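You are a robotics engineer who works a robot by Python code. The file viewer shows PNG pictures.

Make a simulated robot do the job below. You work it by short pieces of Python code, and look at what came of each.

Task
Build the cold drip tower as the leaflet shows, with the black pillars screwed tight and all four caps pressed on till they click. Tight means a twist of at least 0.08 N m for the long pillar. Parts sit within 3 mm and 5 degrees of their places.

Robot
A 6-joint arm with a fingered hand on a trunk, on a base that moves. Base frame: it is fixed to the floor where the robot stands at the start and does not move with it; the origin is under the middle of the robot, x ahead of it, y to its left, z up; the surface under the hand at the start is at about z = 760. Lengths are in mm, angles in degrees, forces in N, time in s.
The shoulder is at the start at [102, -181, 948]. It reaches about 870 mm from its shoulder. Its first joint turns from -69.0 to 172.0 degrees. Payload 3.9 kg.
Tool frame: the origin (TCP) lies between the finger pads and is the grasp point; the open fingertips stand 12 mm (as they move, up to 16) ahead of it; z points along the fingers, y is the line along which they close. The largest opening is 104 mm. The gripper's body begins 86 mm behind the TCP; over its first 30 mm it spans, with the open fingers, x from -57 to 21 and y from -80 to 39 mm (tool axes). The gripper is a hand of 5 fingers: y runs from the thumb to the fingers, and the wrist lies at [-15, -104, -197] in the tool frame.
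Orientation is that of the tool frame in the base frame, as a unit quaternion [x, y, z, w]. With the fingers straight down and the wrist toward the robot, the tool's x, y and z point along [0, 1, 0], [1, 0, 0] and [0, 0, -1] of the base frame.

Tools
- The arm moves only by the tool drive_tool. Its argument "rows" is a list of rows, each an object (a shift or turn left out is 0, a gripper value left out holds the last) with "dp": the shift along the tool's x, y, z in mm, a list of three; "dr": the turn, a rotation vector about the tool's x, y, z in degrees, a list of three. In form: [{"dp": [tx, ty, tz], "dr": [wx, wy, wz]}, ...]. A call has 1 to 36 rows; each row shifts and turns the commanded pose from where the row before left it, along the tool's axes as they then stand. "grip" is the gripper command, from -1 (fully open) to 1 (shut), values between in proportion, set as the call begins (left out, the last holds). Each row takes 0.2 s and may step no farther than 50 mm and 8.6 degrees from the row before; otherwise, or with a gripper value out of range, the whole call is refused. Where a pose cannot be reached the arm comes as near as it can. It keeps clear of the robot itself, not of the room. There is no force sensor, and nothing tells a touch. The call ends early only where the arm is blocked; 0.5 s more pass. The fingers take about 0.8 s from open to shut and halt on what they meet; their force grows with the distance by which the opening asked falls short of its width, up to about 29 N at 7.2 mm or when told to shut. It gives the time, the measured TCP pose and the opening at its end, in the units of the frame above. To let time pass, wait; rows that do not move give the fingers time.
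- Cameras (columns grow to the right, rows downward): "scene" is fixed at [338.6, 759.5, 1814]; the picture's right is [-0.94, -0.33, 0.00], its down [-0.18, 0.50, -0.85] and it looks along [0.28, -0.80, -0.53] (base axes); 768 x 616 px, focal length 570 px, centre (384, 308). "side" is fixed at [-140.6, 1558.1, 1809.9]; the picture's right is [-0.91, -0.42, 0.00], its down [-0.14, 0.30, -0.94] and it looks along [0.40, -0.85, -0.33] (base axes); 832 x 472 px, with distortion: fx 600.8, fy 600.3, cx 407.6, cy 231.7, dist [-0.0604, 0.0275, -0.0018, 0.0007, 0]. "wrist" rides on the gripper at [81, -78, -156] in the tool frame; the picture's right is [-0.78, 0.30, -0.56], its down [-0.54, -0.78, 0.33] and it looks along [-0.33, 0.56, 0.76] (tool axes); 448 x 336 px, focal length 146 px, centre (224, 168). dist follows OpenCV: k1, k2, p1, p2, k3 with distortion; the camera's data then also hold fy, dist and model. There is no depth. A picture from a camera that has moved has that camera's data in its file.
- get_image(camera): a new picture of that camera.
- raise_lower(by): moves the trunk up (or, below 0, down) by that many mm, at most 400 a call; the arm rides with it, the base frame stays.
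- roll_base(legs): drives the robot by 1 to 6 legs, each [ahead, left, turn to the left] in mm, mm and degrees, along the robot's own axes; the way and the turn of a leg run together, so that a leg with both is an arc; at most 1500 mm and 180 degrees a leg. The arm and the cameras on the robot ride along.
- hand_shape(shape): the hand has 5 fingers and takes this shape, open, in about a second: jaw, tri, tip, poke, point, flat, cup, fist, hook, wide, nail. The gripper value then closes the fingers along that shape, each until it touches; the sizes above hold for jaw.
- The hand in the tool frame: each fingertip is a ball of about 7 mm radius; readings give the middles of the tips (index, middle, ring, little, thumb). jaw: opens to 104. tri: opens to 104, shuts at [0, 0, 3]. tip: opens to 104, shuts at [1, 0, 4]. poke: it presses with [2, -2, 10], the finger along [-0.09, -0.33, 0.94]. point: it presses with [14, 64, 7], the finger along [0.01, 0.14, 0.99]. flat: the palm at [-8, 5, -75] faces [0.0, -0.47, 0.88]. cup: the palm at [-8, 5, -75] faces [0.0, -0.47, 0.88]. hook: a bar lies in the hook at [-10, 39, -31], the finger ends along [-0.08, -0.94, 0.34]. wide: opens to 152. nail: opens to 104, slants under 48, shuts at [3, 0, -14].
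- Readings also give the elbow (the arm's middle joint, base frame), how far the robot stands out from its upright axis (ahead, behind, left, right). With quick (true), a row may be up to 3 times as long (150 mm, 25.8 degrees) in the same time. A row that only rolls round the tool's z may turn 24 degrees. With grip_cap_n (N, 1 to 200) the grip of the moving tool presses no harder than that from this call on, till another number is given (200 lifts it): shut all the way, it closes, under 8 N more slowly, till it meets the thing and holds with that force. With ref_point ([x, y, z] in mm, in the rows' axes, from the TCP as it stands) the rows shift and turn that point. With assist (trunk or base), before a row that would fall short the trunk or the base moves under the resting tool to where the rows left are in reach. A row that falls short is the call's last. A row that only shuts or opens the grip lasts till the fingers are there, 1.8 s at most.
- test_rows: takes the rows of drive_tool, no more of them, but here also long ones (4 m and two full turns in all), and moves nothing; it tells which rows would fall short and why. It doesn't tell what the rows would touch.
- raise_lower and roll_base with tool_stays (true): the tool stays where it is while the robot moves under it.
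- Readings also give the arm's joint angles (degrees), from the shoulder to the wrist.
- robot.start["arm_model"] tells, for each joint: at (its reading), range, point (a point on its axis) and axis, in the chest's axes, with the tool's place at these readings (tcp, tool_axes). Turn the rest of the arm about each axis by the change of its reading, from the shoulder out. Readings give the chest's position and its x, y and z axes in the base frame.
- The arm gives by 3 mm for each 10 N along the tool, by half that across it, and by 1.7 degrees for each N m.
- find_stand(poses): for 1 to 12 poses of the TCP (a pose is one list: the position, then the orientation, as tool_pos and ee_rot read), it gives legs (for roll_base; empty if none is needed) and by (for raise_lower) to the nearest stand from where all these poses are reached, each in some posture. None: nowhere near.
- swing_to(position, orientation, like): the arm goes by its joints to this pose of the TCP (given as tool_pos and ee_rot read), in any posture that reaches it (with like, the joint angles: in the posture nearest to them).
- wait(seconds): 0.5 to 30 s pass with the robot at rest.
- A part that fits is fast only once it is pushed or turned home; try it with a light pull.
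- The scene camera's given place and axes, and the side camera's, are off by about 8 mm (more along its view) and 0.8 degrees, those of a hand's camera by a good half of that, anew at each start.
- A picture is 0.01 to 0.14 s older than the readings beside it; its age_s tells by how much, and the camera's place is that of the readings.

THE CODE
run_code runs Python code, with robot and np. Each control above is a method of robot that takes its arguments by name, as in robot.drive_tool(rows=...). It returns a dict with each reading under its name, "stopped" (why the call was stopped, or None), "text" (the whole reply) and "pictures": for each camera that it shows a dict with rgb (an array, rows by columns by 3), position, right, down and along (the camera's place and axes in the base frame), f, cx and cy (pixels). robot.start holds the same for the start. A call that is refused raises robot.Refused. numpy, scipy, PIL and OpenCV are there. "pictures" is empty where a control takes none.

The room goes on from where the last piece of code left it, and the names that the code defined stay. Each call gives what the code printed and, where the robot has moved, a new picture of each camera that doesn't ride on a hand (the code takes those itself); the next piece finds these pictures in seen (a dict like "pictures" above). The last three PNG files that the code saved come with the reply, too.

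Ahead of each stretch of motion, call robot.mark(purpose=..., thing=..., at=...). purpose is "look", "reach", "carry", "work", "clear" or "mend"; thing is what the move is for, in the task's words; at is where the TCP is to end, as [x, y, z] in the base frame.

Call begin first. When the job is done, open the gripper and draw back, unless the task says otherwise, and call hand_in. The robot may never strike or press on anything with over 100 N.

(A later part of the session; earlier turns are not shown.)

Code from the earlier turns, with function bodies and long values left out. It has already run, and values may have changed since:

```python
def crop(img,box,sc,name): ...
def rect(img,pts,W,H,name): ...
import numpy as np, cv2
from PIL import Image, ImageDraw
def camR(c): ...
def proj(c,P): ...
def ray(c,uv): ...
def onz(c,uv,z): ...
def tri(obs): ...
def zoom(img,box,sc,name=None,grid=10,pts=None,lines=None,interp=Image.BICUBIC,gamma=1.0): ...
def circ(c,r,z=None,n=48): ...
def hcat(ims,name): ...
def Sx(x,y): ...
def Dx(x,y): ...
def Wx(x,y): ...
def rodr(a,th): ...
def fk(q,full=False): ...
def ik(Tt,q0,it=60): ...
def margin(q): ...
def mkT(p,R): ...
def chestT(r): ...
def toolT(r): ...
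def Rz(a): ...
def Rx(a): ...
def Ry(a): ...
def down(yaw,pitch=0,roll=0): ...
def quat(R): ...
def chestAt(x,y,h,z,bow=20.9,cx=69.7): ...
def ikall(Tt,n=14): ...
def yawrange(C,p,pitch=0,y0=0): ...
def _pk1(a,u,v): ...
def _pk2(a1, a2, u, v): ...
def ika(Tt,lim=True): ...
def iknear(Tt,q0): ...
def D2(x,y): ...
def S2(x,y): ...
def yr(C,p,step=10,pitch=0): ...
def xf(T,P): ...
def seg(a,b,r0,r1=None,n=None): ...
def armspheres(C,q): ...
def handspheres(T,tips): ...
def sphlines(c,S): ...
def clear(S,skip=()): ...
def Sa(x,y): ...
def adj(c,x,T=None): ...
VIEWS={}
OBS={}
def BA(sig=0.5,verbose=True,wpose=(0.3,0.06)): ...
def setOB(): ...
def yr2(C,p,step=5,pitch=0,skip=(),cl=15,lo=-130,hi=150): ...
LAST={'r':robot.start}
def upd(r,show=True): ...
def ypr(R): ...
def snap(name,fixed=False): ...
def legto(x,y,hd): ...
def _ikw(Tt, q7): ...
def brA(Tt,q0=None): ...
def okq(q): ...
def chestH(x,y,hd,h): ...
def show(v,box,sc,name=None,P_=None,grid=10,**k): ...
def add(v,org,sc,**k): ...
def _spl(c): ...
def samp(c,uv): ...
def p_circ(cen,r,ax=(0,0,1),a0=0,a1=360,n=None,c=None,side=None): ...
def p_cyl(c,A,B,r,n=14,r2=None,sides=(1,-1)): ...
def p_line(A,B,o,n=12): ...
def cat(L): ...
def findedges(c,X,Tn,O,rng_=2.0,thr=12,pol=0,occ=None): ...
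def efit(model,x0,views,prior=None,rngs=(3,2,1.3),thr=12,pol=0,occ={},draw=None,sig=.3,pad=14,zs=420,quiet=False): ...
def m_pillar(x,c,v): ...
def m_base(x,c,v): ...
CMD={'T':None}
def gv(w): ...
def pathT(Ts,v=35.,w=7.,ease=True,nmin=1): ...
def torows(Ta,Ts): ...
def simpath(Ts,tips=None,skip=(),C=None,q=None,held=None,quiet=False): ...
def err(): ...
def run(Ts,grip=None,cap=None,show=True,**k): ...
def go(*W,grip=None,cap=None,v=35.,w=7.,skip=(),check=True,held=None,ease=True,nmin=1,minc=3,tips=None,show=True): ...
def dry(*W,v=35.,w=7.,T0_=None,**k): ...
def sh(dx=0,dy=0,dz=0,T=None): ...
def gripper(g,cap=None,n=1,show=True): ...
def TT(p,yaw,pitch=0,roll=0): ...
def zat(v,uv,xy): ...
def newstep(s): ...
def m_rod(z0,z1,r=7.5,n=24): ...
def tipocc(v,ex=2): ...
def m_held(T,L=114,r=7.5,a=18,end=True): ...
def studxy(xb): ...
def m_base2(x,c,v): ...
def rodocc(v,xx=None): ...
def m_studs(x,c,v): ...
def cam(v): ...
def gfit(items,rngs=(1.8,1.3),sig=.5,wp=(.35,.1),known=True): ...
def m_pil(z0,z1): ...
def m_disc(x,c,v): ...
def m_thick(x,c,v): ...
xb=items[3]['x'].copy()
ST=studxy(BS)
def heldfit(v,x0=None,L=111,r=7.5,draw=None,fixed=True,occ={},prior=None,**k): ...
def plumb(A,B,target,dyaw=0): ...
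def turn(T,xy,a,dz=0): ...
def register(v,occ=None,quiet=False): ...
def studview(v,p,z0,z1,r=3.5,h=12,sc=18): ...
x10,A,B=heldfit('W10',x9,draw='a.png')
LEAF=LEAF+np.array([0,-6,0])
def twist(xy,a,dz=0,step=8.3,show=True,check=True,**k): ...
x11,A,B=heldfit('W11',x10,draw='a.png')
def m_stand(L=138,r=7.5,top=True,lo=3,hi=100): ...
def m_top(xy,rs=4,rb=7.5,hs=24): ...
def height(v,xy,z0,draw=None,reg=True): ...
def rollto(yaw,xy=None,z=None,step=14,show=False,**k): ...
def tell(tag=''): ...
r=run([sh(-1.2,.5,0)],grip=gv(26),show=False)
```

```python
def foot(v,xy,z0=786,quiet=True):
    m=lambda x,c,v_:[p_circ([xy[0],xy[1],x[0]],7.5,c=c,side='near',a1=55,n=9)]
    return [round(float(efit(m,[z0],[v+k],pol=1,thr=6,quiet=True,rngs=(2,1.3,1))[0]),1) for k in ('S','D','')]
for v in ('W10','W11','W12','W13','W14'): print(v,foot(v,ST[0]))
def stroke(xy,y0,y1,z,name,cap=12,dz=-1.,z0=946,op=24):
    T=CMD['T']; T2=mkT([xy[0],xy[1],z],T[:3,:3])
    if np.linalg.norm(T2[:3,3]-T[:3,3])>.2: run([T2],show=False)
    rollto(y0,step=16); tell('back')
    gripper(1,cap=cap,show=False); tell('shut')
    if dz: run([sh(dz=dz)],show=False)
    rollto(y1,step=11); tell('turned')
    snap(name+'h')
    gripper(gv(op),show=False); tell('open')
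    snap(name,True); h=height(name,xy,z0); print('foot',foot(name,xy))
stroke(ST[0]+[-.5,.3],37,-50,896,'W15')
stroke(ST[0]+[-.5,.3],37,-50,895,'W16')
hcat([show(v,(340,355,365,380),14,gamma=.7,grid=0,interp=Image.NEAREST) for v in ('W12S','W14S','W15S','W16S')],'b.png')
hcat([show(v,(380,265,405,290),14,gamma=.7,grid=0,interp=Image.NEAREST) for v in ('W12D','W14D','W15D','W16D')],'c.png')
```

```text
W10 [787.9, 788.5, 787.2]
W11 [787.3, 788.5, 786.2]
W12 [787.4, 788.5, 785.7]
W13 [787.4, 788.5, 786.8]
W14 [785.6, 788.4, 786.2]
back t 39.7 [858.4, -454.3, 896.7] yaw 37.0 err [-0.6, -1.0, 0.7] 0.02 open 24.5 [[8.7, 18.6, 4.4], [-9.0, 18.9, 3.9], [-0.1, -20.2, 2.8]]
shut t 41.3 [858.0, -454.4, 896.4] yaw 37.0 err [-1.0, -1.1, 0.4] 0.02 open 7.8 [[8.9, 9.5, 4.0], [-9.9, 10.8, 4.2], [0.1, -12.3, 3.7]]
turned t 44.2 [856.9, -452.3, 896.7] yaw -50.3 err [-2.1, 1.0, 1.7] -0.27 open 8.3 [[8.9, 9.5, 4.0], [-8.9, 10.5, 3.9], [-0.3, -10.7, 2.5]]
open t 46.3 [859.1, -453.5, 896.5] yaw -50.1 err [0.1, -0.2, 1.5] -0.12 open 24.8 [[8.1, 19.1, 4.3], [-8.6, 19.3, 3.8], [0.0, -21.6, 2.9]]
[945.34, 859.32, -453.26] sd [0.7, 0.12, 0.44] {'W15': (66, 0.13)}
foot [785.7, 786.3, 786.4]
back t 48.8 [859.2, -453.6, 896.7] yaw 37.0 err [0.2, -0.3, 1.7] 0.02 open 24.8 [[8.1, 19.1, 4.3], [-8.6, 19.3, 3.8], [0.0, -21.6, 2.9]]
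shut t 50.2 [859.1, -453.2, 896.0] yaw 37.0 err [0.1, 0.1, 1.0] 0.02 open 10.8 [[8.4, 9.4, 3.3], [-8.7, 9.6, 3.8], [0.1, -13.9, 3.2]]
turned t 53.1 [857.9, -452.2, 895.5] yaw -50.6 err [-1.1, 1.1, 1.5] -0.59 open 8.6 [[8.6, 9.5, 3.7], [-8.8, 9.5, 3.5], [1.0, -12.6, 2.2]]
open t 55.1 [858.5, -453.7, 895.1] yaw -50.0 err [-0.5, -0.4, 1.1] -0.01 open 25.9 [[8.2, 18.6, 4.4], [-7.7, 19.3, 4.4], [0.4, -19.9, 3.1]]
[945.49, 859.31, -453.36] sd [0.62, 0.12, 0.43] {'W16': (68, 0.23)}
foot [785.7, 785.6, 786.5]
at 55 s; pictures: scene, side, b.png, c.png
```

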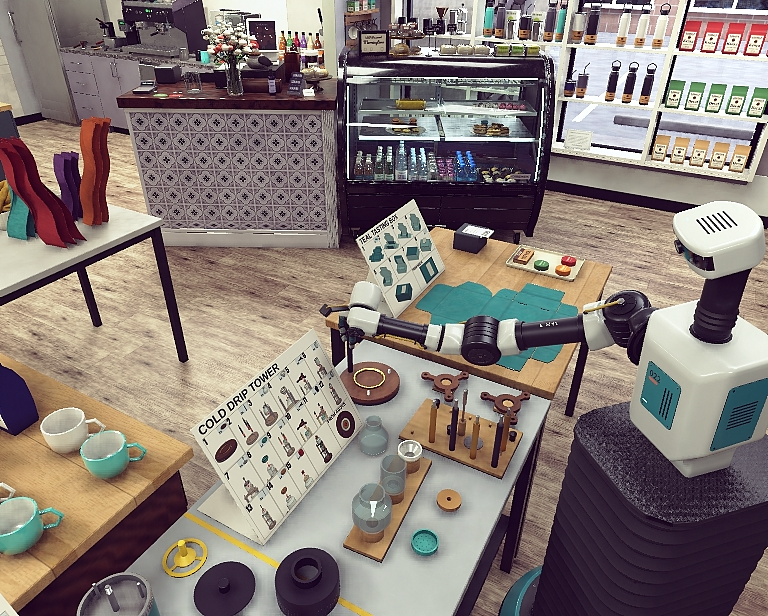

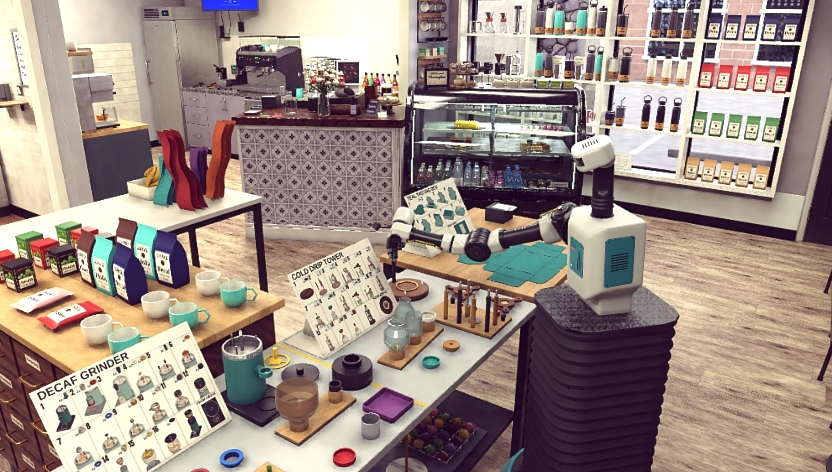

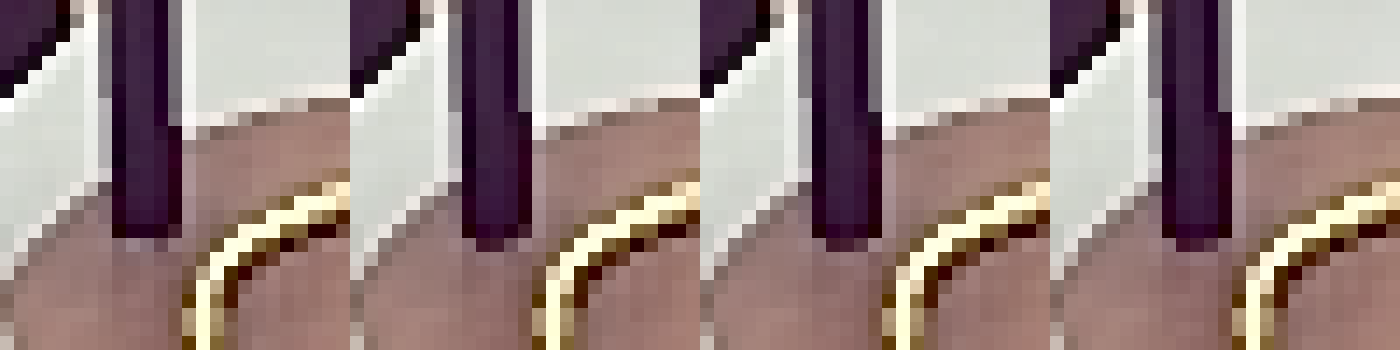

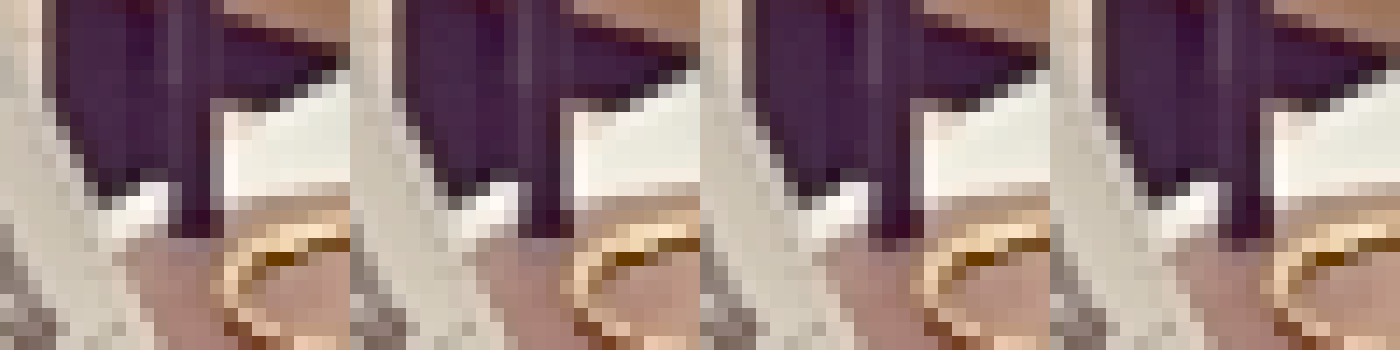

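```python
print('foot of blk2 on the rack',[round(float(efit(lambda x,c,v_:[p_circ([507.2,-267.4,x[0]],7.5,c=c,side='near',a1=55,n=9)],[768],[v],pol=1,thr=6,quiet=True,rngs=(2,1.3,1))[0]),1) for v in ('S','D','W0','W2')])
def fixedsnap(name,kinds='S'):
    for k in kinds:
        n={'S':'scene','D':'side'}[k]; c2=robot.get_image(camera=n)['pictures'][n]; c2['T']=toolT(LAST['r']); VIEWS[name+k]=(k,c2)
def platepos(v):
    return efit(m_base2,xb,[v],prior=[9,9,.01,.01,.01],pol=1,quiet=True,rngs=(4,2.5,1.5,1.2))[:2]
PL0=platepos('W13S'); print(PL0,platepos('W16S'))
NS=[16]
def nv(): NS[0]+=1; return 'W%d'%NS[0]
def turnchk(y1,parts,step=11):
    y0=ypr(CMD['T'][:3,:3])[0]
    for i in range(parts):
        rollto(y0+(y1-y0)*(i+1)/parts,step=step); fixedsnap('tmp'); d=platepos('tmpS')-PL0
        tell('  turned, plate %s'%d.round(1).tolist())
        if np.linalg.norm(d)>1.5: return False
    return True
def stroke(xy,y0,y1,z,cap=12,parts=2,z0=945,op=24,dz=-.6):
    name=nv(); T=CMD['T']
    if abs(z-T[2,3])>.2 or np.linalg.norm(T[:2,3]-xy)>.2: run([mkT([xy[0],xy[1],z],T[:3,:3])],show=False)
    rollto(y0,step=18)
    gripper(1,cap=cap,show=False); tell('shut')
    if dz: run([sh(dz=dz)],show=False)
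    ok=turnchk(y1,parts)
    gripper(gv(op),show=False)
    snap(name,True); register(name,quiet=True)
    h=efit(m_top(xy),[z0,*xy],[name],prior=[10,.3,.3],thr=7,rngs=(3,2,1.3,1),quiet=True)
    print(name,'top %.1f'%h[0],'foot',foot(name,xy,z0-160)); return ok
xyC=ST[0]+[-.5,.3]
for i in range(3):
    if not stroke(xyC,38,-55,CMD['T'][2,3]): break
```

```text
foot of blk2 on the rack [768.5, 768.4, 769.2, 771.2]
[ 795.3 -441.1] [ 795.3 -441.2]
shut t 58.5 [859.9, -455.5, 895.0] yaw 37.8 err [0.9, -2.2, 1.0] -0.21 open 8.9 [[9.2, 9.1, 3.6], [-9.3, 7.1, 2.7], [0.1, -14.8, 1.5]]
  turned, plate [-0.1, -0.1] t 61.0 [859.3, -454.8, 893.2] yaw -8.8 err [0.3, -1.5, -0.2] -0.26 open 8.0 [[7.8, 9.8, 4.3], [-8.5, 7.6, 4.8], [-1.7, -14.1, 2.1]]
  turned, plate [-0.1, -0.1] t 62.6 [858.4, -455.9, 893.7] yaw -55.2 err [-0.6, -2.6, 0.3] -0.20 open 7.0 [[9.5, 8.5, 4.4], [-8.2, 7.2, 4.2], [-0.2, -14.3, 2.9]]
W17 top 944.9 foot [785.4, 785.1, 785.8]
shut t 67.5 [860.6, -454.5, 894.1] yaw 37.8 err [1.6, -1.2, 0.7] -0.21 open 6.7 [[9.0, 9.4, 3.9], [-9.2, 8.0, 3.3], [-0.5, -13.5, 2.3]]
  turned, plate [-0.1, -0.1] t 70.0 [859.3, -456.0, 894.6] yaw -8.8 err [0.3, -2.7, 1.8] -0.26 open 6.1 [[9.6, 7.8, 4.2], [-9.9, 8.3, 3.7], [-1.0, -14.0, 3.1]]
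  turned, plate [-0.1, -0.1] t 71.6 [858.7, -455.6, 893.9] yaw -55.1 err [-0.3, -2.3, 1.1] -0.09 open 5.8 [[9.4, 7.7, 3.7], [-9.3, 8.0, 3.6], [0.1, -13.5, 3.0]]
W18 top 944.7 foot [784.9, 784.7, 785.6]
shut t 76.5 [860.0, -454.5, 894.5] yaw 37.8 err [1.0, -1.2, 1.7] -0.21 open 6.4 [[8.8, 8.2, 3.8], [-8.4, 8.2, 3.4], [-0.6, -13.9, 2.5]]
  turned, plate [-0.1, -0.0] t 79.0 [859.8, -455.0, 892.8] yaw -9.1 err [0.8, -1.7, 0.6] -0.58 open 5.9 [[8.8, 8.2, 3.8], [-8.7, 8.4, 4.3], [-1.5, -13.3, 3.2]]
  turned, plate [-0.1, -0.0] t 80.6 [859.5, -454.8, 892.5] yaw -55.4 err [0.5, -1.5, 0.3] -0.45 open 6.4 [[8.8, 8.2, 3.8], [-8.7, 8.4, 4.3], [-1.5, -13.3, 3.2]]
W19 top 944.2 foot [784.6, 784.2, 784.8]
at 82 s; pictures: scene, side
```

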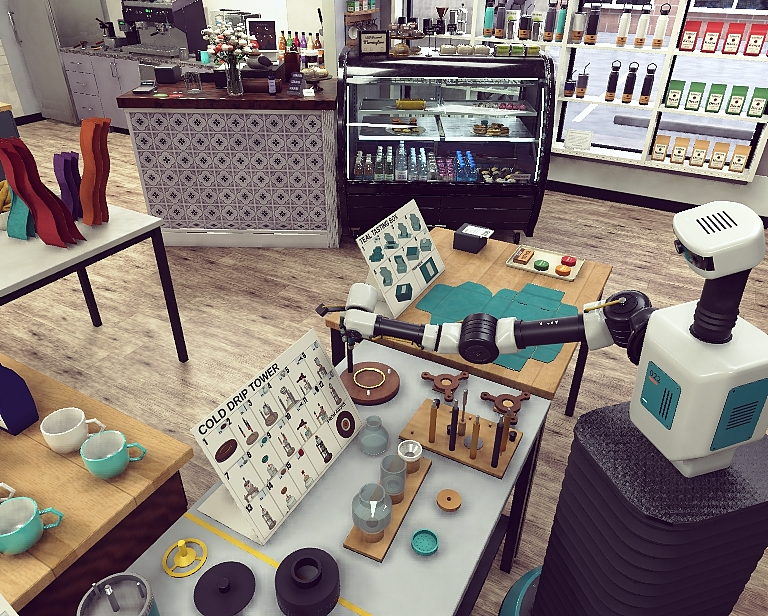

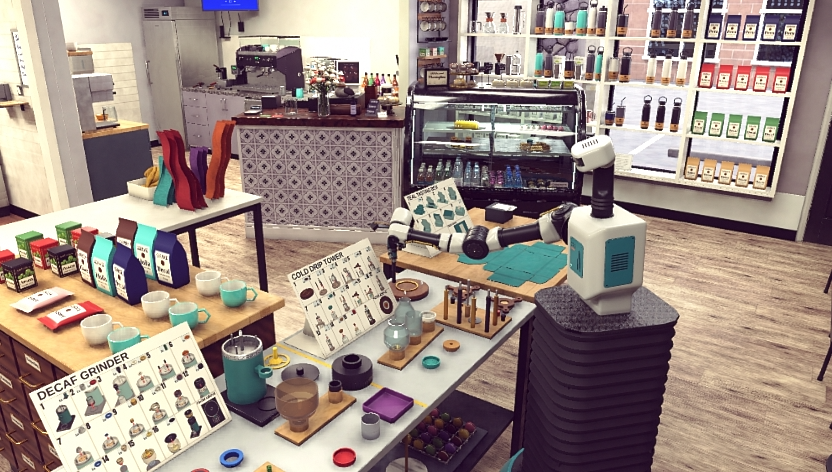

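```python
def m_topface(x,c,v): return [p_circ(x[:3],x[3],c=c,side='far',a1=85,n=30),p_circ(x[:3],x[3],c=c,side='near',a1=60,n=24)]
efit(m_topface,[795.4,-441.1,780,87.7],['S','D'],draw='a.png',rngs=(2,1.3,1),thr=6)
def m_ring(x,c,v): return [p_circ(x[:3],x[3],c=c,side='far',a1=85,n=30)]
vs=['W4','W7','W8','W13','W14','W19']
efit(m_ring,[795.4,-441.1,783,44],vs,prior=[.3,.3,9,9],pol=-1,draw='b.png',occ={v:rodocc(v) for v in vs})
hcat([show(v,(340,355,365,380),14,gamma=.7,grid=0) for v in ('S','W12S','W16S','W19S')],'c.png')
```

```text
[795.41, -440.29, 779.99, 87.45] sd [0.69, 1.42, 1.04, 0.29] {'S': (54, 0.12), 'D': (51, 0.14)}
[795.28, -441.1, 788.79, 44.78] sd [0.14, 0.14, 0.75, 0.28] {'W4': (11, 0.44), 'W7': (24, 0.07), 'W8': (23, 0.06), 'W13': (30, 0.07), 'W14': (30, 0.19), 'W19': (24, 0.07)}
at 82 s; pictures: a.png, b.png, c.png
```

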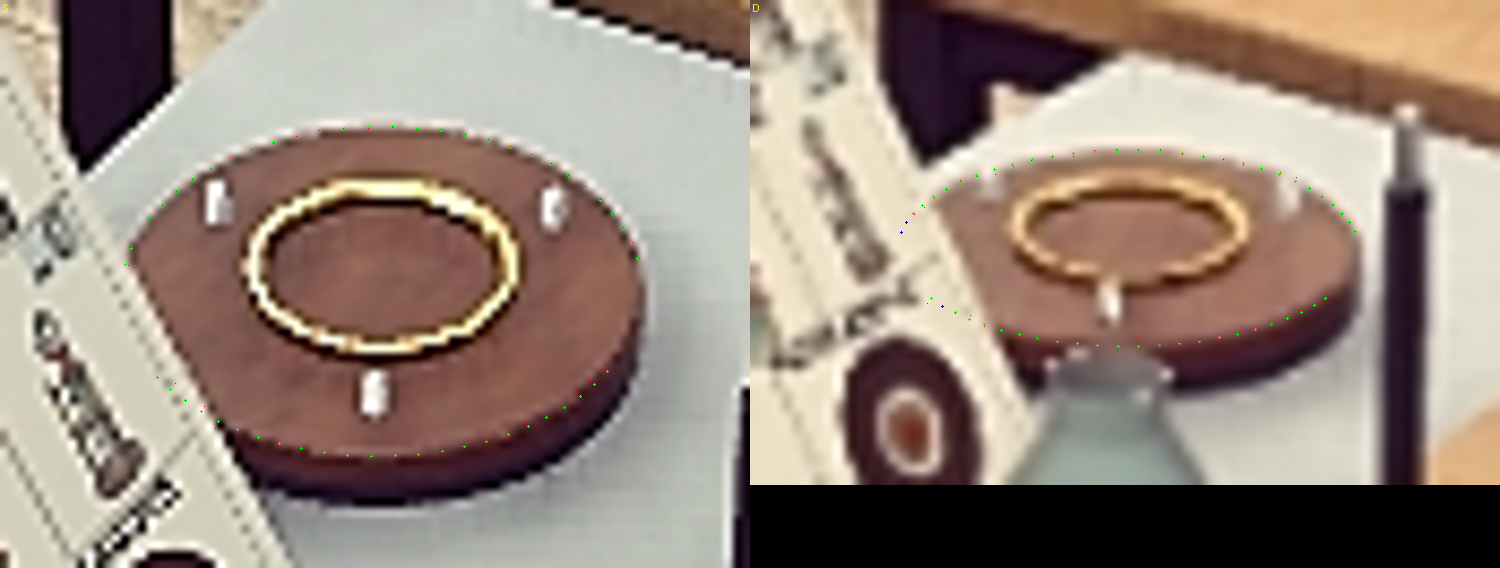

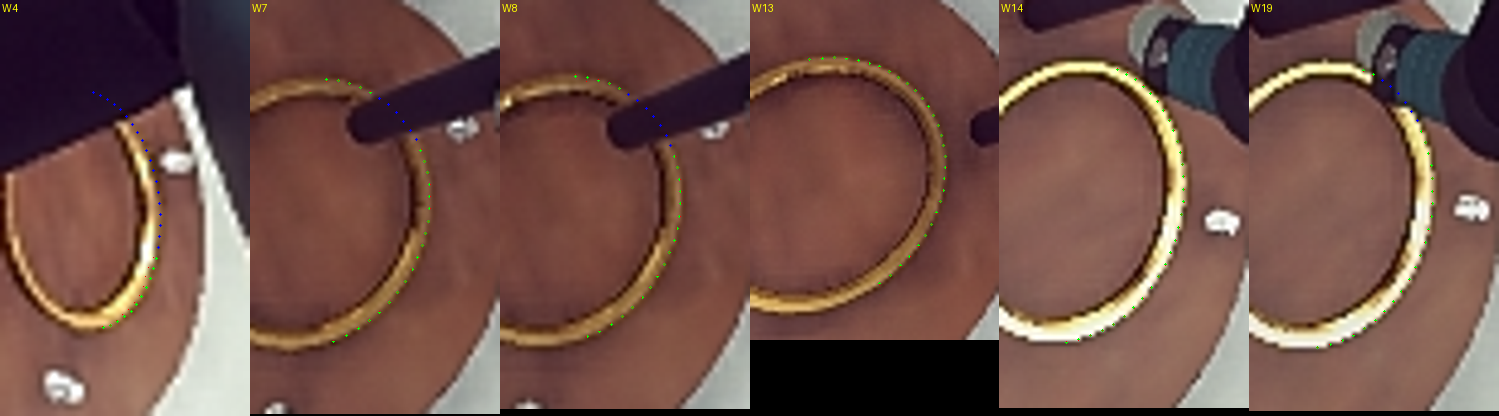

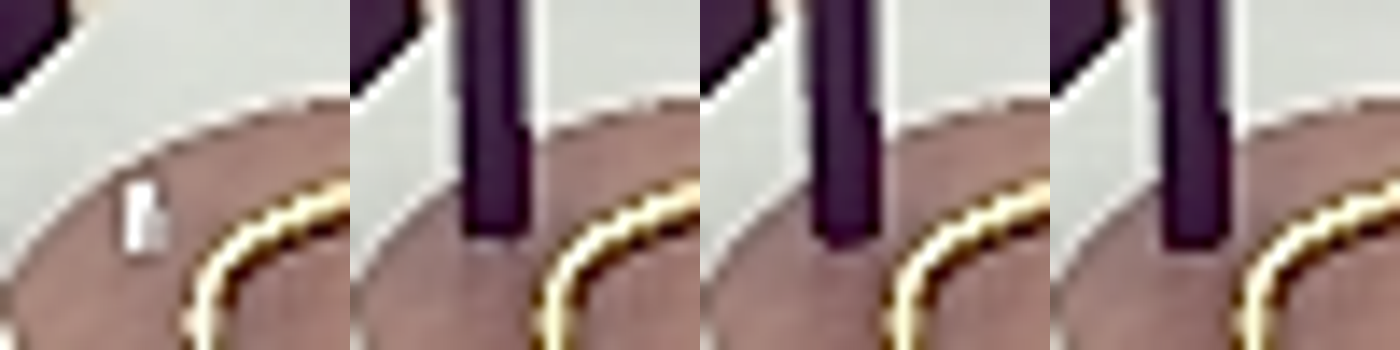

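```python
xyC=ST[0]+[-.8,1.2]
for i in range(4):
    if not stroke(xyC,38,-55,CMD['T'][2,3],dz=-.4,z0=944): break
```

```text
shut t 85.8 [860.6, -452.0, 892.8] yaw 37.8 err [1.9, 0.4, 0.6] -0.21 open 5.4 [[9.3, 5.7, 4.9], [-9.4, 7.5, 3.3], [-0.2, -15.8, 3.0]]
  turned, plate [-0.1, -0.1] t 88.3 [859.4, -454.2, 893.1] yaw -8.8 err [0.7, -1.8, 1.3] -0.26 open 2.4 [[10.1, 6.2, 4.7], [-9.5, 9.2, 5.0], [-0.8, -13.9, 2.8]]
  turned, plate [-0.1, -0.1] t 90.0 [860.4, -454.4, 892.2] yaw -55.3 err [1.7, -2.0, 0.4] -0.31 open 2.4 [[9.1, 5.7, 5.2], [-9.2, 8.0, 3.2], [-0.8, -13.9, 2.8]]
W20 top 944.8 foot [785.3, 784.5, 786.9]
shut t 95.2 [858.0, -451.8, 892.6] yaw 37.6 err [-0.7, 0.6, 0.8] -0.36 open 9.4 [[9.0, 6.9, 3.6], [-8.7, 11.6, 3.5], [-0.6, -14.6, 2.6]]
  turned, plate [-0.1, -0.1] t 97.7 [857.6, -452.1, 891.5] yaw -8.8 err [-1.1, 0.3, 0.1] -0.26 open 8.6 [[9.1, 8.2, 4.1], [-7.3, 12.5, 3.9], [0.2, -11.6, 2.3]]
  turned, plate [-0.1, -0.1] t 99.4 [859.4, -451.8, 891.8] yaw -55.3 err [0.7, 0.6, 0.4] -0.34 open 7.3 [[9.1, 8.2, 4.1], [-8.5, 12.0, 4.2], [0.0, -12.1, 3.3]]
W21 top 940.4 foot [784.9, 784.6, 786.2]
shut t 105.2 [860.4, -453.8, 892.8] yaw 37.5 err [1.7, -1.4, 1.4] -0.46 open 7.3 [[8.3, 6.3, 4.2], [-8.1, 9.7, 4.1], [-0.2, -15.0, 2.8]]
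  turned, plate [-0.1, -0.1] t 107.7 [858.5, -453.0, 892.1] yaw -8.7 err [-0.2, -0.6, 1.1] -0.17 open 7.3 [[8.9, 7.5, 4.4], [-8.5, 11.5, 3.5], [0.5, -13.0, 1.5]]
  turned, plate [-0.1, -0.1] t 109.2 [859.0, -453.6, 891.7] yaw -55.3 err [0.3, -1.2, 0.7] -0.34 open 7.6 [[7.8, 8.6, 4.1], [-10.0, 10.2, 4.0], [0.5, -13.0, 1.5]]
W22 top 944.3 foot [784.9, 784.4, 786.8]
shut t 115.2 [858.6, -453.6, 891.1] yaw 37.9 err [-0.1, -1.2, 0.1] -0.10 open 7.5 [[9.1, 8.6, 3.6], [-9.5, 8.9, 3.3], [-0.2, -13.9, 3.0]]
  turned, plate [-0.1, -0.0] t 117.7 [858.5, -452.0, 892.0] yaw -8.7 err [-0.2, 0.4, 1.4] -0.17 open 6.7 [[9.1, 8.6, 3.6], [-9.0, 10.7, 3.9], [-1.1, -11.8, 2.3]]
  turned, plate [-0.2, -0.1] t 119.4 [860.0, -453.1, 891.9] yaw -55.1 err [1.3, -0.7, 1.3] -0.09 open 6.9 [[9.4, 8.7, 3.9], [-9.0, 10.7, 3.9], [0.9, -11.9, 1.5]]
W23 top 944.5 foot [784.7, 784.3, 786.8]
at 121 s; pictures: scene, side
```

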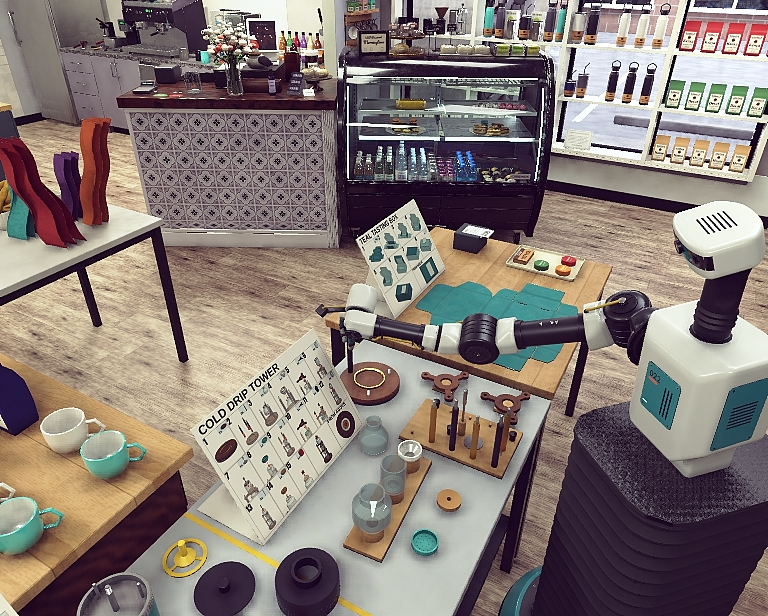

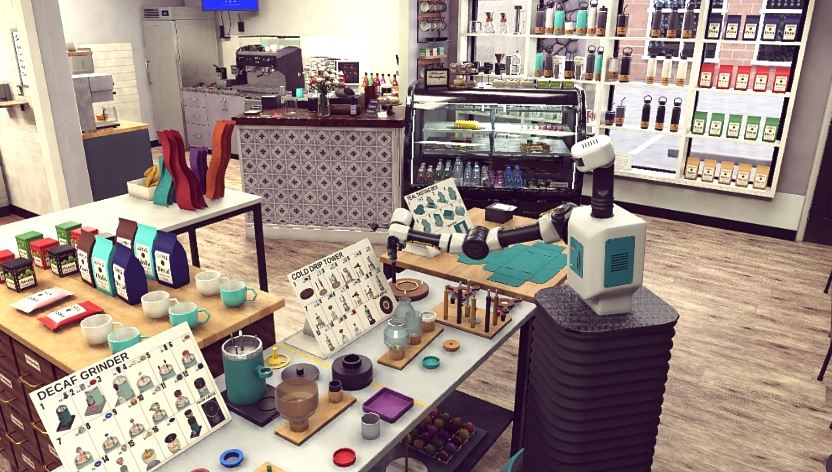

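```python
def patch(v,Pw,h=9,sc=12,**k):
    c=cam(v); u=proj(c,Pw); M=np.array([[sc,0,(h-u[0]+.5)*sc-.5],[0,sc,(h-u[1]+.5)*sc-.5]])
    im=c['rgb']; g=k.get('gamma',1); im=(255*(im/255.)**g).astype(np.uint8)
    o=Image.fromarray(cv2.warpAffine(im,M,(2*h*sc,2*h*sc),flags=cv2.INTER_CUBIC)); ImageDraw.Draw(o).text((2,2),v,fill=(0,255,0)); return o
vs=['W14','W15','W16','W17','W18','W19','W20','W21','W22','W23']
def grid(ims,n,name):
    rows=[hcat(ims[i:i+n],None) for i in range(0,len(ims),n)]; o=Image.new('RGB',(max(r.width for r in rows),sum(r.height for r in rows))); y=0
    for r_ in rows: o.paste(r_,(0,y)); y+=r_.height
    o.save(name)
grid([patch(v,[*ST[0],935],15,10,gamma=.7) for v in vs],5,'a.png')
grid([patch(v,[*ST[0],785],10,15,gamma=.7) for v in vs],5,'b.png')
# rack top height
def m_rack(x,c,v):
    cs=np.array([[373.0,-223.5],[346.1,-389.3],[618.,-434.9],[645.5,-269]])+x[:8].reshape(4,2); cen=cs.mean(0); L=[]
    for i in range(4):
        a,b=cs[i],cs[(i+1)%4]; o=np.array([(b-a)[1],-(b-a)[0],0]); o/=np.linalg.norm(o); o*=np.sign(o[:2]@(a-cen))
        X,Tn,O=p_line([*(a*.9+b*.1),x[8]],[*(a*.1+b*.9),x[8]],o,20)
        if (c['position'][:2]-a)@o[:2]>0: X=X+[0,0,1e-9]
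        L.append((X,Tn,O))
    return L
xr=efit(m_rack,[0]*8+[767],['W2','W3','W4','W5','W7','S'],draw='c.png',rngs=(2,1.3,1))
```

```text
[0.69, 1.62, -3.8, 1.35, 3.78, -0.19, 3.04, 0.78, 767.91] sd [0.64, 0.51, 0.7, 0.59, 0.35, 0.43, 0.25, 0.42, 0.29] {'W2': (75, 0.24), 'W3': (52, 0.22), 'W4': (50, 0.16), 'W5': (38, 0.27), 'W7': (20, 0.14), 'S': (74, 0.18)}
at 121 s; pictures: a.png, b.png, c.png
```

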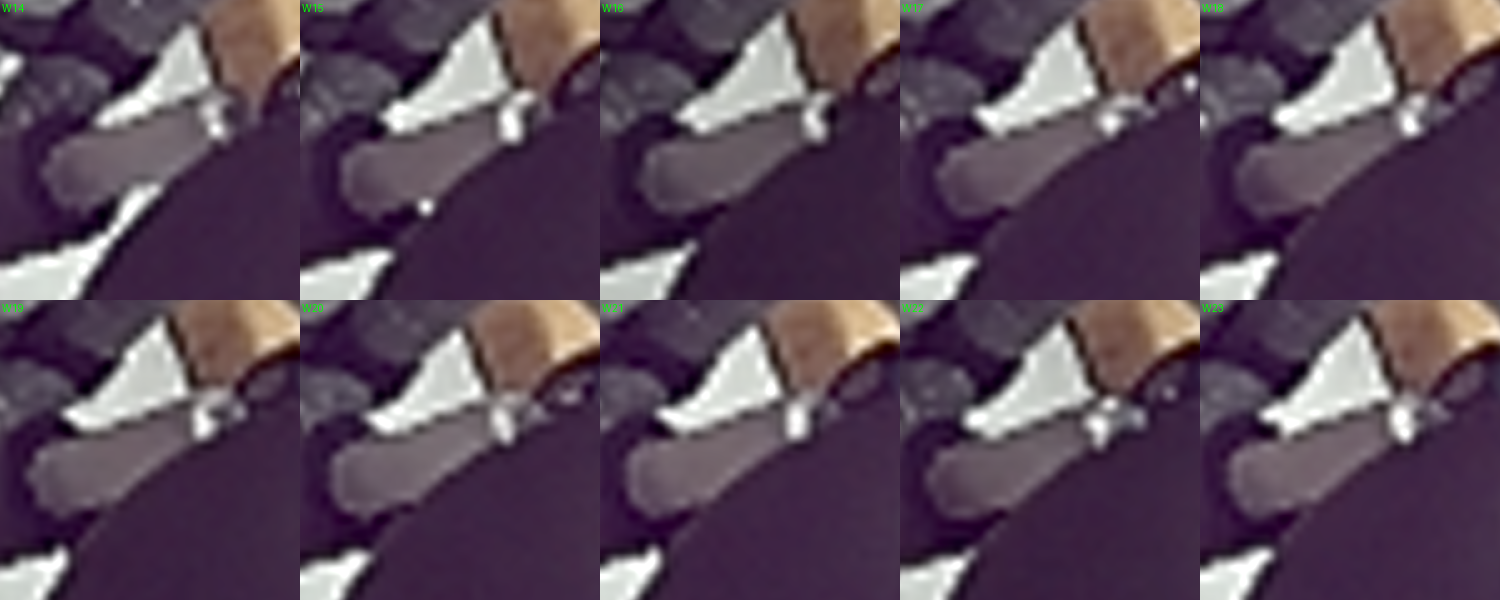

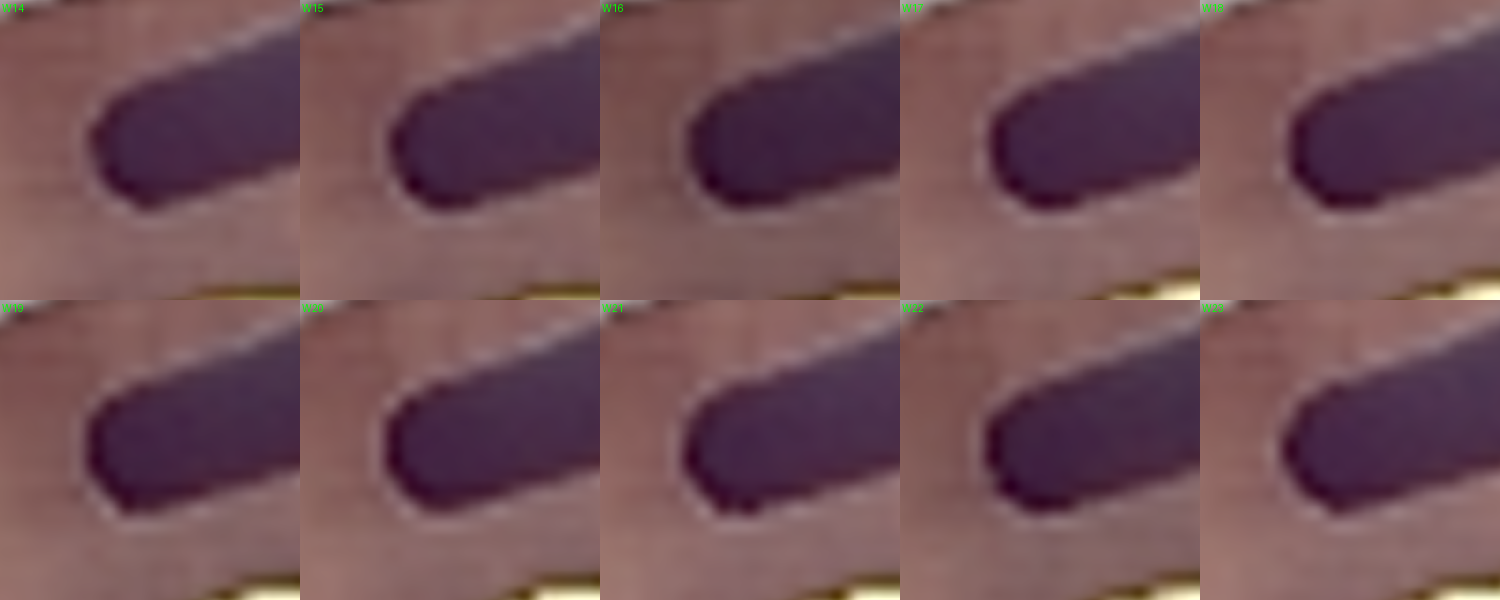

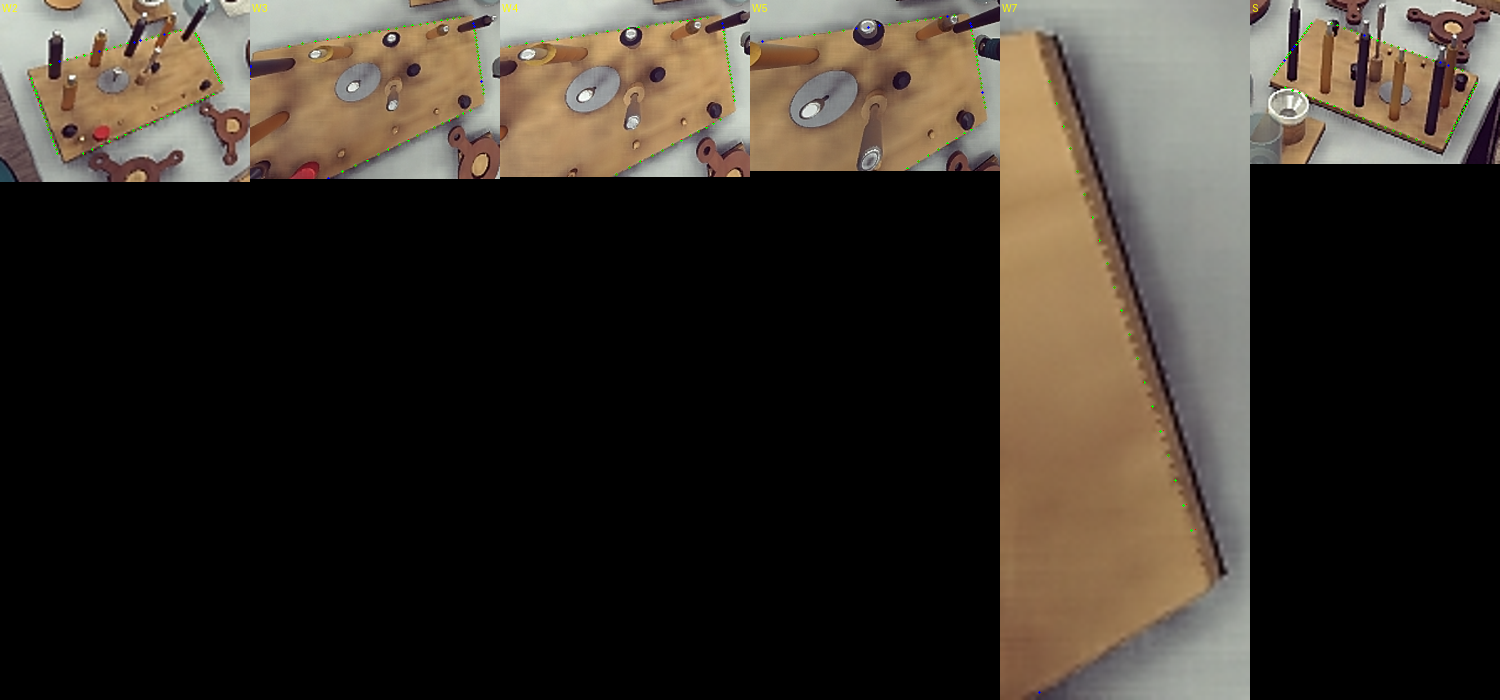

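```python
stroke(xyC,38,-52,CMD['T'][2,3],cap=24,parts=3,dz=0,z0=944)
hcat([show(v,(340,355,365,380),14,gamma=.7,grid=0,interp=Image.NEAREST) for v in ('S','W19S','W23S','W24S')],'b.png')
hcat([show(v,(380,265,405,290),14,gamma=.7,grid=0,interp=Image.NEAREST) for v in ('D','W19D','W23D','W24D')],'c.png')
```

```text
shut t 124.9 [859.7, -453.1, 890.6] yaw 37.9 err [1.0, -0.7, 0.0] -0.10 open 4.7 [[7.5, 8.1, 3.4], [-7.8, 8.5, 3.5], [0.4, -13.9, 3.3]]
  turned, plate [-0.2, -0.0] t 126.3 [859.5, -453.9, 890.9] yaw 7.5 err [0.8, -1.5, 0.3] -0.46 open 2.9 [[9.7, 7.3, 4.6], [-5.3, 10.2, 4.9], [-1.2, -12.4, 2.8]]
  turned, plate [-0.2, -0.1] t 127.6 [855.6, -457.2, 890.2] yaw -22.8 err [-3.1, -4.8, -0.4] -0.84 open 1.2 [[14.2, 7.1, 4.4], [-8.0, 6.1, 2.8], [3.2, -12.5, 2.5]]
  turned, plate [-0.1, -0.1] t 128.8 [857.3, -454.2, 890.7] yaw -52.3 err [-1.4, -1.8, 0.1] -0.30 open 2.4 [[10.2, 9.5, 3.5], [-9.8, 4.5, 3.6], [3.4, -10.9, 2.7]]
W24 top 943.0 foot [784.4, 783.9, 785.8]
at 130 s; pictures: scene, side, b.png, c.png
```

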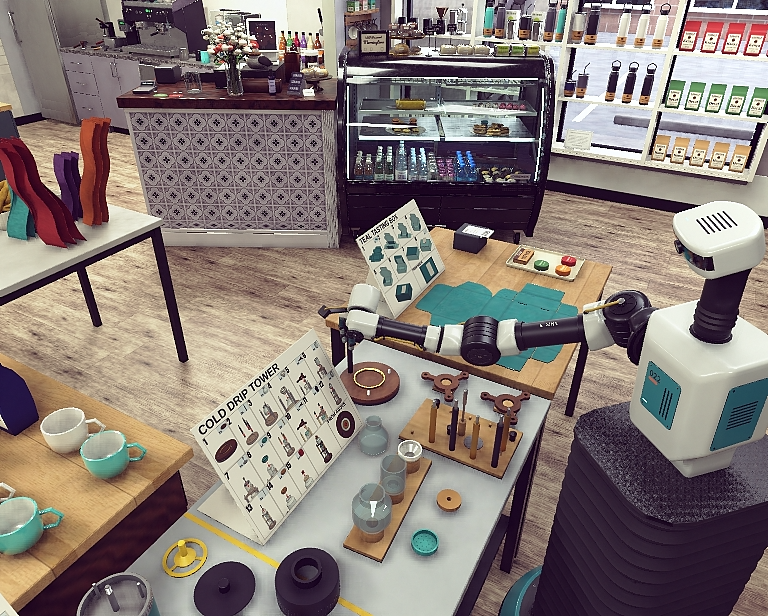

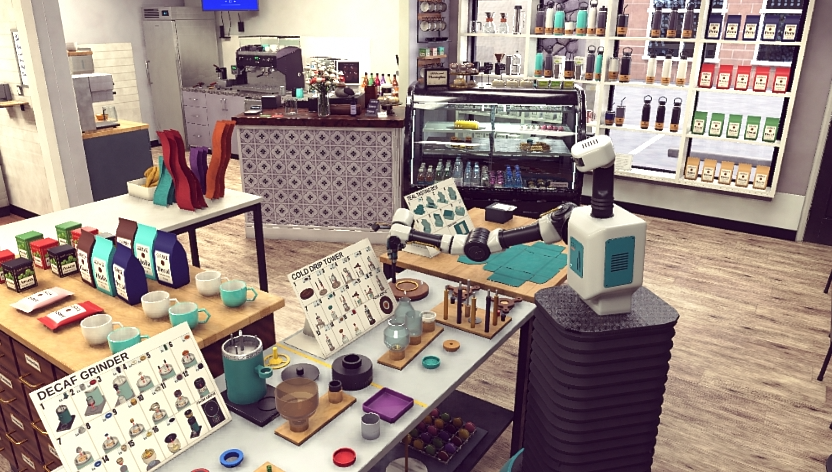

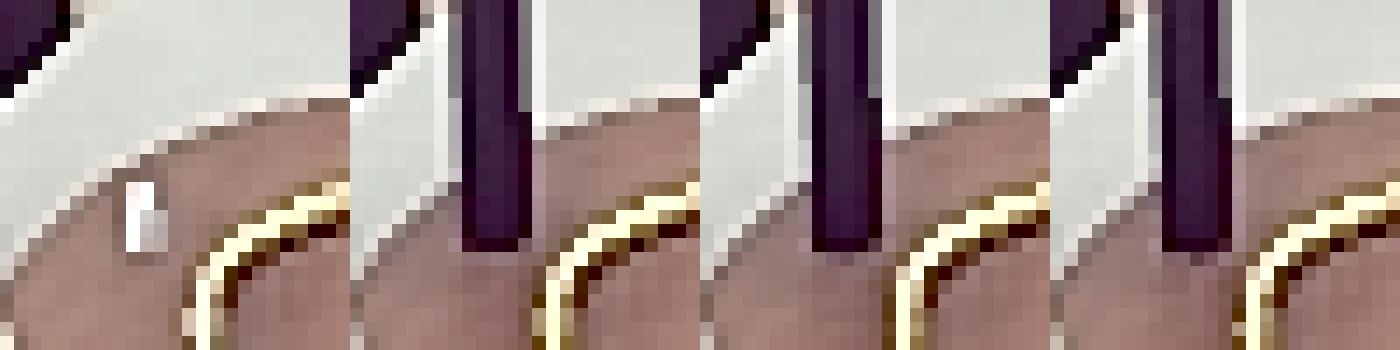

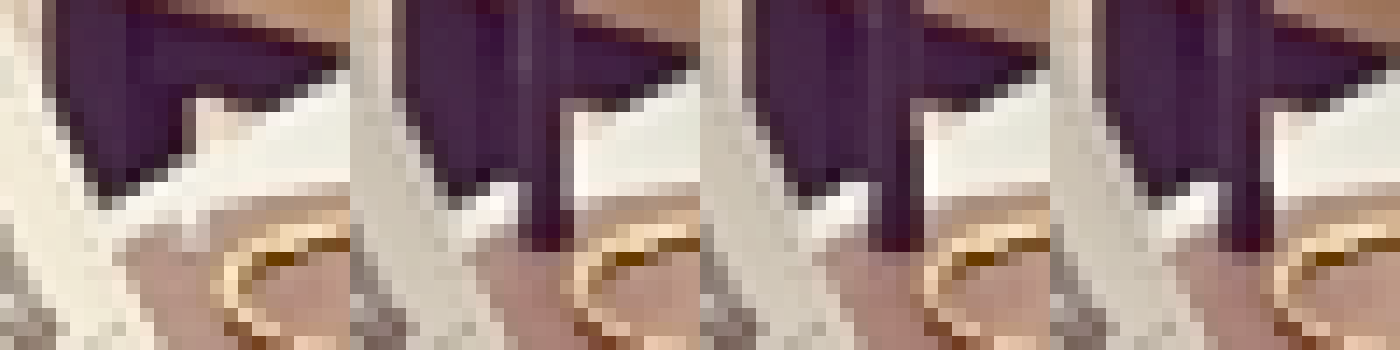

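```python
def footsum(v,xy,zref=785):
    c=cam(v); u=proj(c,[*xy,zref]); x0=int(round(u[0])); y0=int(round(u[1])); im=c['rgb'].astype(float)[...,0]
    dark=im[y0-4:y0-1,x0-1:x0+1].mean(); bg=im[y0+5:y0+7,x0-3:x0+1].mean()
    col=(bg-im[y0-2:y0+5,x0-2:x0+2])/(bg-dark); px=col.sum(0).mean()
    mm=1/abs(proj(c,[*xy,zref+1])[1]-u[1]); return round(-px*mm,2)
for k in range(10,25):
    v='W%d'%k; print(v,footsum(v+'S',ST[0]),footsum(v+'D',ST[0]))
for v in ('S','W12S','W16S','W19S','W20S','W23S','W24S'):
    print(v); print(VIEWS[v][1]['rgb'][370:376,346:355,0])
```

```text
W10 -12.42 -8.86
W11 -13.99 -10.08
W12 -13.77 -10.1
W13 -13.8 -9.1
W14 -14.79 -10.31
W15 -14.88 -11.43
W16 -15.4 -11.47
W17 -15.81 -11.31
W18 -15.98 -11.6
W19 -16.26 -12.27
W20 -16.36 -12.9
W21 -16.75 -12.82
W22 -16.73 -13.48
W23 -17.1 -13.4
W24 -17.63 -13.64
S
[[132 130  91 255 193 167 124 132 130]
 [137 131  99 255 174 155 120 127 121]
 [138 136 107 255 168 163 120 129 121]
 [140 139 124  98  96 111 130 123  94]
 [138 136 127 125 127 131 131 100 206]
 [139 135 129 135 134 129 121  89 255]]
W12S
[[119 100  16  27  28  25  15 135 112]
 [115 116  11  16  15  15  38 119 105]
 [122 126  97 122 102  70 115 113 102]
 [120 120  98 101 107  97  95 102  79]
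 [121 118 104 104 110 107 101  81 155]
 [123 116 105 111 115 103  91  71 255]]
W16S
[[117 105  19  28  30  28  16 134 113]
 [117 116  14  22  24  20  13 129 106]
 [122 128 109  35  40  58 102 115 103]
 [120 122 104 108 116 113  96 102  79]
 [119 116 104 103 108 108  97  78 209]
 [123 116 109 108 113 105  89  71 255]]
W19S
[[116 104  18  29  29  27  16 133 112]
 [116 116  16  27  28  24  14 129 105]
 [119 133  30  17  17  15  81 116 102]
 [120 122 110 109 119 118 103 102  78]
 [118 115 104 101 107 108  98  77 209]
 [121 114 107 108 114 105  91  71 255]]
W20S
[[118 103  17  28  29  26  16 132 112]
 [118 117  15  26  28  24  15 128 103]
 [121 133  32  15  15  16  80 115 101]
 [122 126 108 111 101 119  98 100  77]
 [121 115 104 103 109 110 101  77 207]
 [122 116 109 110 114 106  92  69 255]]
W23S
[[112 118  16  28  30  29  16 139 116]
 [116 114  15  27  29  26  14 117 109]
 [120 135  13  17  19  15  51 128 105]
 [120 124 110  94  81 102 113 105  82]
 [120 116 105 105 111 110  98  81 209]
 [119 113 108 108 112 105  89  75 255]]
W24S
[[113 120  17  29  28  27  16 139 116]
 [114 115  16  27  28  26  15 136 109]
 [119 136  13  17  19  15  38 130 108]
 [117 126  96 100  63  87 119 108  85]
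 [118 117 106 102 114 111  96  83 210]
 [119 113 106 106 119 105  88  80 255]]
at 130 s; pictures: none, as the robot has not moved
```

```python
for v in ('S','W13S','W19S','W23S','W24S'):
    print(v); a=VIEWS[v][1]['rgb']; print(np.c_[a[389:397,365:372,1],np.zeros((8,1),int),a[367:375,386:393,1]])
def rectify(v,box=(0,0,1,1),W=1400):
    c=cam(v); u=np.linspace(box[0],box[2],W); H=int(W*(box[3]-box[1])/(box[2]-box[0])*297/420); w=np.linspace(box[1],box[3],H); U,V=np.meshgrid(u,w)
    X=(1-U[...,None])*((1-V[...,None])*LC[0]+V[...,None]*LC[3])+U[...,None]*((1-V[...,None])*LC[1]+V[...,None]*LC[2])
    uv=proj(c,X).astype(np.float32)-.5; return Image.fromarray(cv2.remap(c['rgb'],uv[...,0],uv[...,1],cv2.INTER_CUBIC))
LC=np.array([tri([(cam('S'),Sa(50,548)),(cam('D'),Dx(84,250)),(cam('W4'),(855/3,52/3))])[0],tri([(cam(v),uv) for v,uv in OBS['leafTR'].items()])[0],tri([(cam('S'),Sa(922,520)),(cam('W4'),(150+640/9,150+376/9)),(cam('W3'),(130+565/7,150+331/7))])[0],tri([(cam(v),uv) for v,uv in OBS['leafBL'].items()])[0]]); print(LC)
rectify('W5').save('a.png'); show('W24',(0,0,448,336),2.5,'b.png',grid=0)
```

```text
S
[[ 76  73  46  26  34  42  64   0  95  93  94  86  69 186 226]
 [ 79  67 151 255 160  74  81   0  97  92  78 147  72  66 108]
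 [ 76  56 231 255 141  58  68   0  98  76 251 255 142  79  72]
 [ 84  48 222 237 192  57  71   0  85  96 255 210 126  86  86]
 [ 82  46 241 252 171  53  72   0  77  89 255 142 149  79  86]
 [ 87  57 255 255 162  60  80   0  86  93 255 196 103  81  87]
 [ 93  81  55 127  62  79  82   0  93  75 135 151  68  85  83]
 [ 93  88  82  78  77  85  82   0  90  89  70  69  80  87  86]]
W13S
[[ 66  67  41  23  28  36  58   0  94  90  92  83  62 182 218]
 [ 68  55 129 247 141  69  70   0  95  90  73 143  69  70 104]
 [ 62  43 210 255 124  55  61   0  94  70 254 255 142  79  73]
 [ 69  35 200 211 150  49  61   0  84  91 255 211 124  81  84]
 [ 68  41 222 239 137  47  62   0  76  85 255 141 148  79  84]
 [ 73  47 245 218 136  54  68   0  81  89 255 195 100  79  86]
 [ 77  65  43 100  48  70  71   0  91  73 129 150  68  85  84]
 [ 79  73  66  66  63  74  72   0  90  88  70  68  81  87  85]]
W19S
[[ 73  75  28  27  33  34  63   0  94  91  95  91  64 183 218]
 [ 77  66 159 255 162  78  82   0  97  93  75  75  74  66 104]
 [ 74  54 232 255 147  60  71   0  95  75 244 255 135  75  68]
 [ 79  49 218 244 203  54  73   0  88  62 255 208 118  80  82]
 [ 79  48 222 234 185  54  74   0  80  87 250 174 138  74  83]
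 [ 83  56 252 204 170  63  78   0  85  87 255 183 127  75  84]
 [ 87  79  54 134  64  81  84   0  93  75 133 144  66  80  83]
 [ 87  85  77  78  82  86  85   0  92  87  75  68  80  84  87]]
W23S
[[ 74  73  28  28  31  34  63   0  92  90  94  88  67 182 218]
 [ 76  64 157 255 155  75  81   0  93  89  71  73  71  66 103]
 [ 73  53 224 255 204  58  71   0  96  73 253 255 137  79  72]
 [ 79  46 219 240 196  52  73   0  87  60 255 212  90  86  82]
 [ 76  48 230 253 179  52  74   0  80  57 255 183 115  79  83]
 [ 82  53 241 255 172  60  79   0  87  57 255 190 136  78  85]
 [ 88  78  52 133  58  77  83   0  92  77 148 144  65  83  83]
 [ 89  84  76  77  78  82  83   0  92  87  71  66  79  87  87]]
W24S
[[ 73  76  28  29  32  35  64   0  95  93  96  90  63 185 220]
 [ 77  63 159 255 159  77  82   0  94  92  76  75  75  66 105]
 [ 73  54 230 254 209  56  70   0  96  74 241 255 135  76  68]
 [ 79  47 220 242 198  51  74   0  89  65 255 210 120  79  81]
 [ 76  46 231 252 180  54  73   0  80  57 245 174 140  75  83]
 [ 83  54 244 255 172  63  79   0  86  86 255 188 129  76  84]
 [ 89  78  50 133  61  81  85   0  92  75 139 145  67  82  83]
 [ 87  84  78  78  80  84  84   0  91  87  73  68  80  85  86]]
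[[ 967.4  107.8 1021. ]
 [ 894.2 -303.8 1023.5]
 [ 748.1 -280.8  762.6]
 [ 818.9  132.4  761.6]]
at 130 s; pictures: a.png, b.png
```

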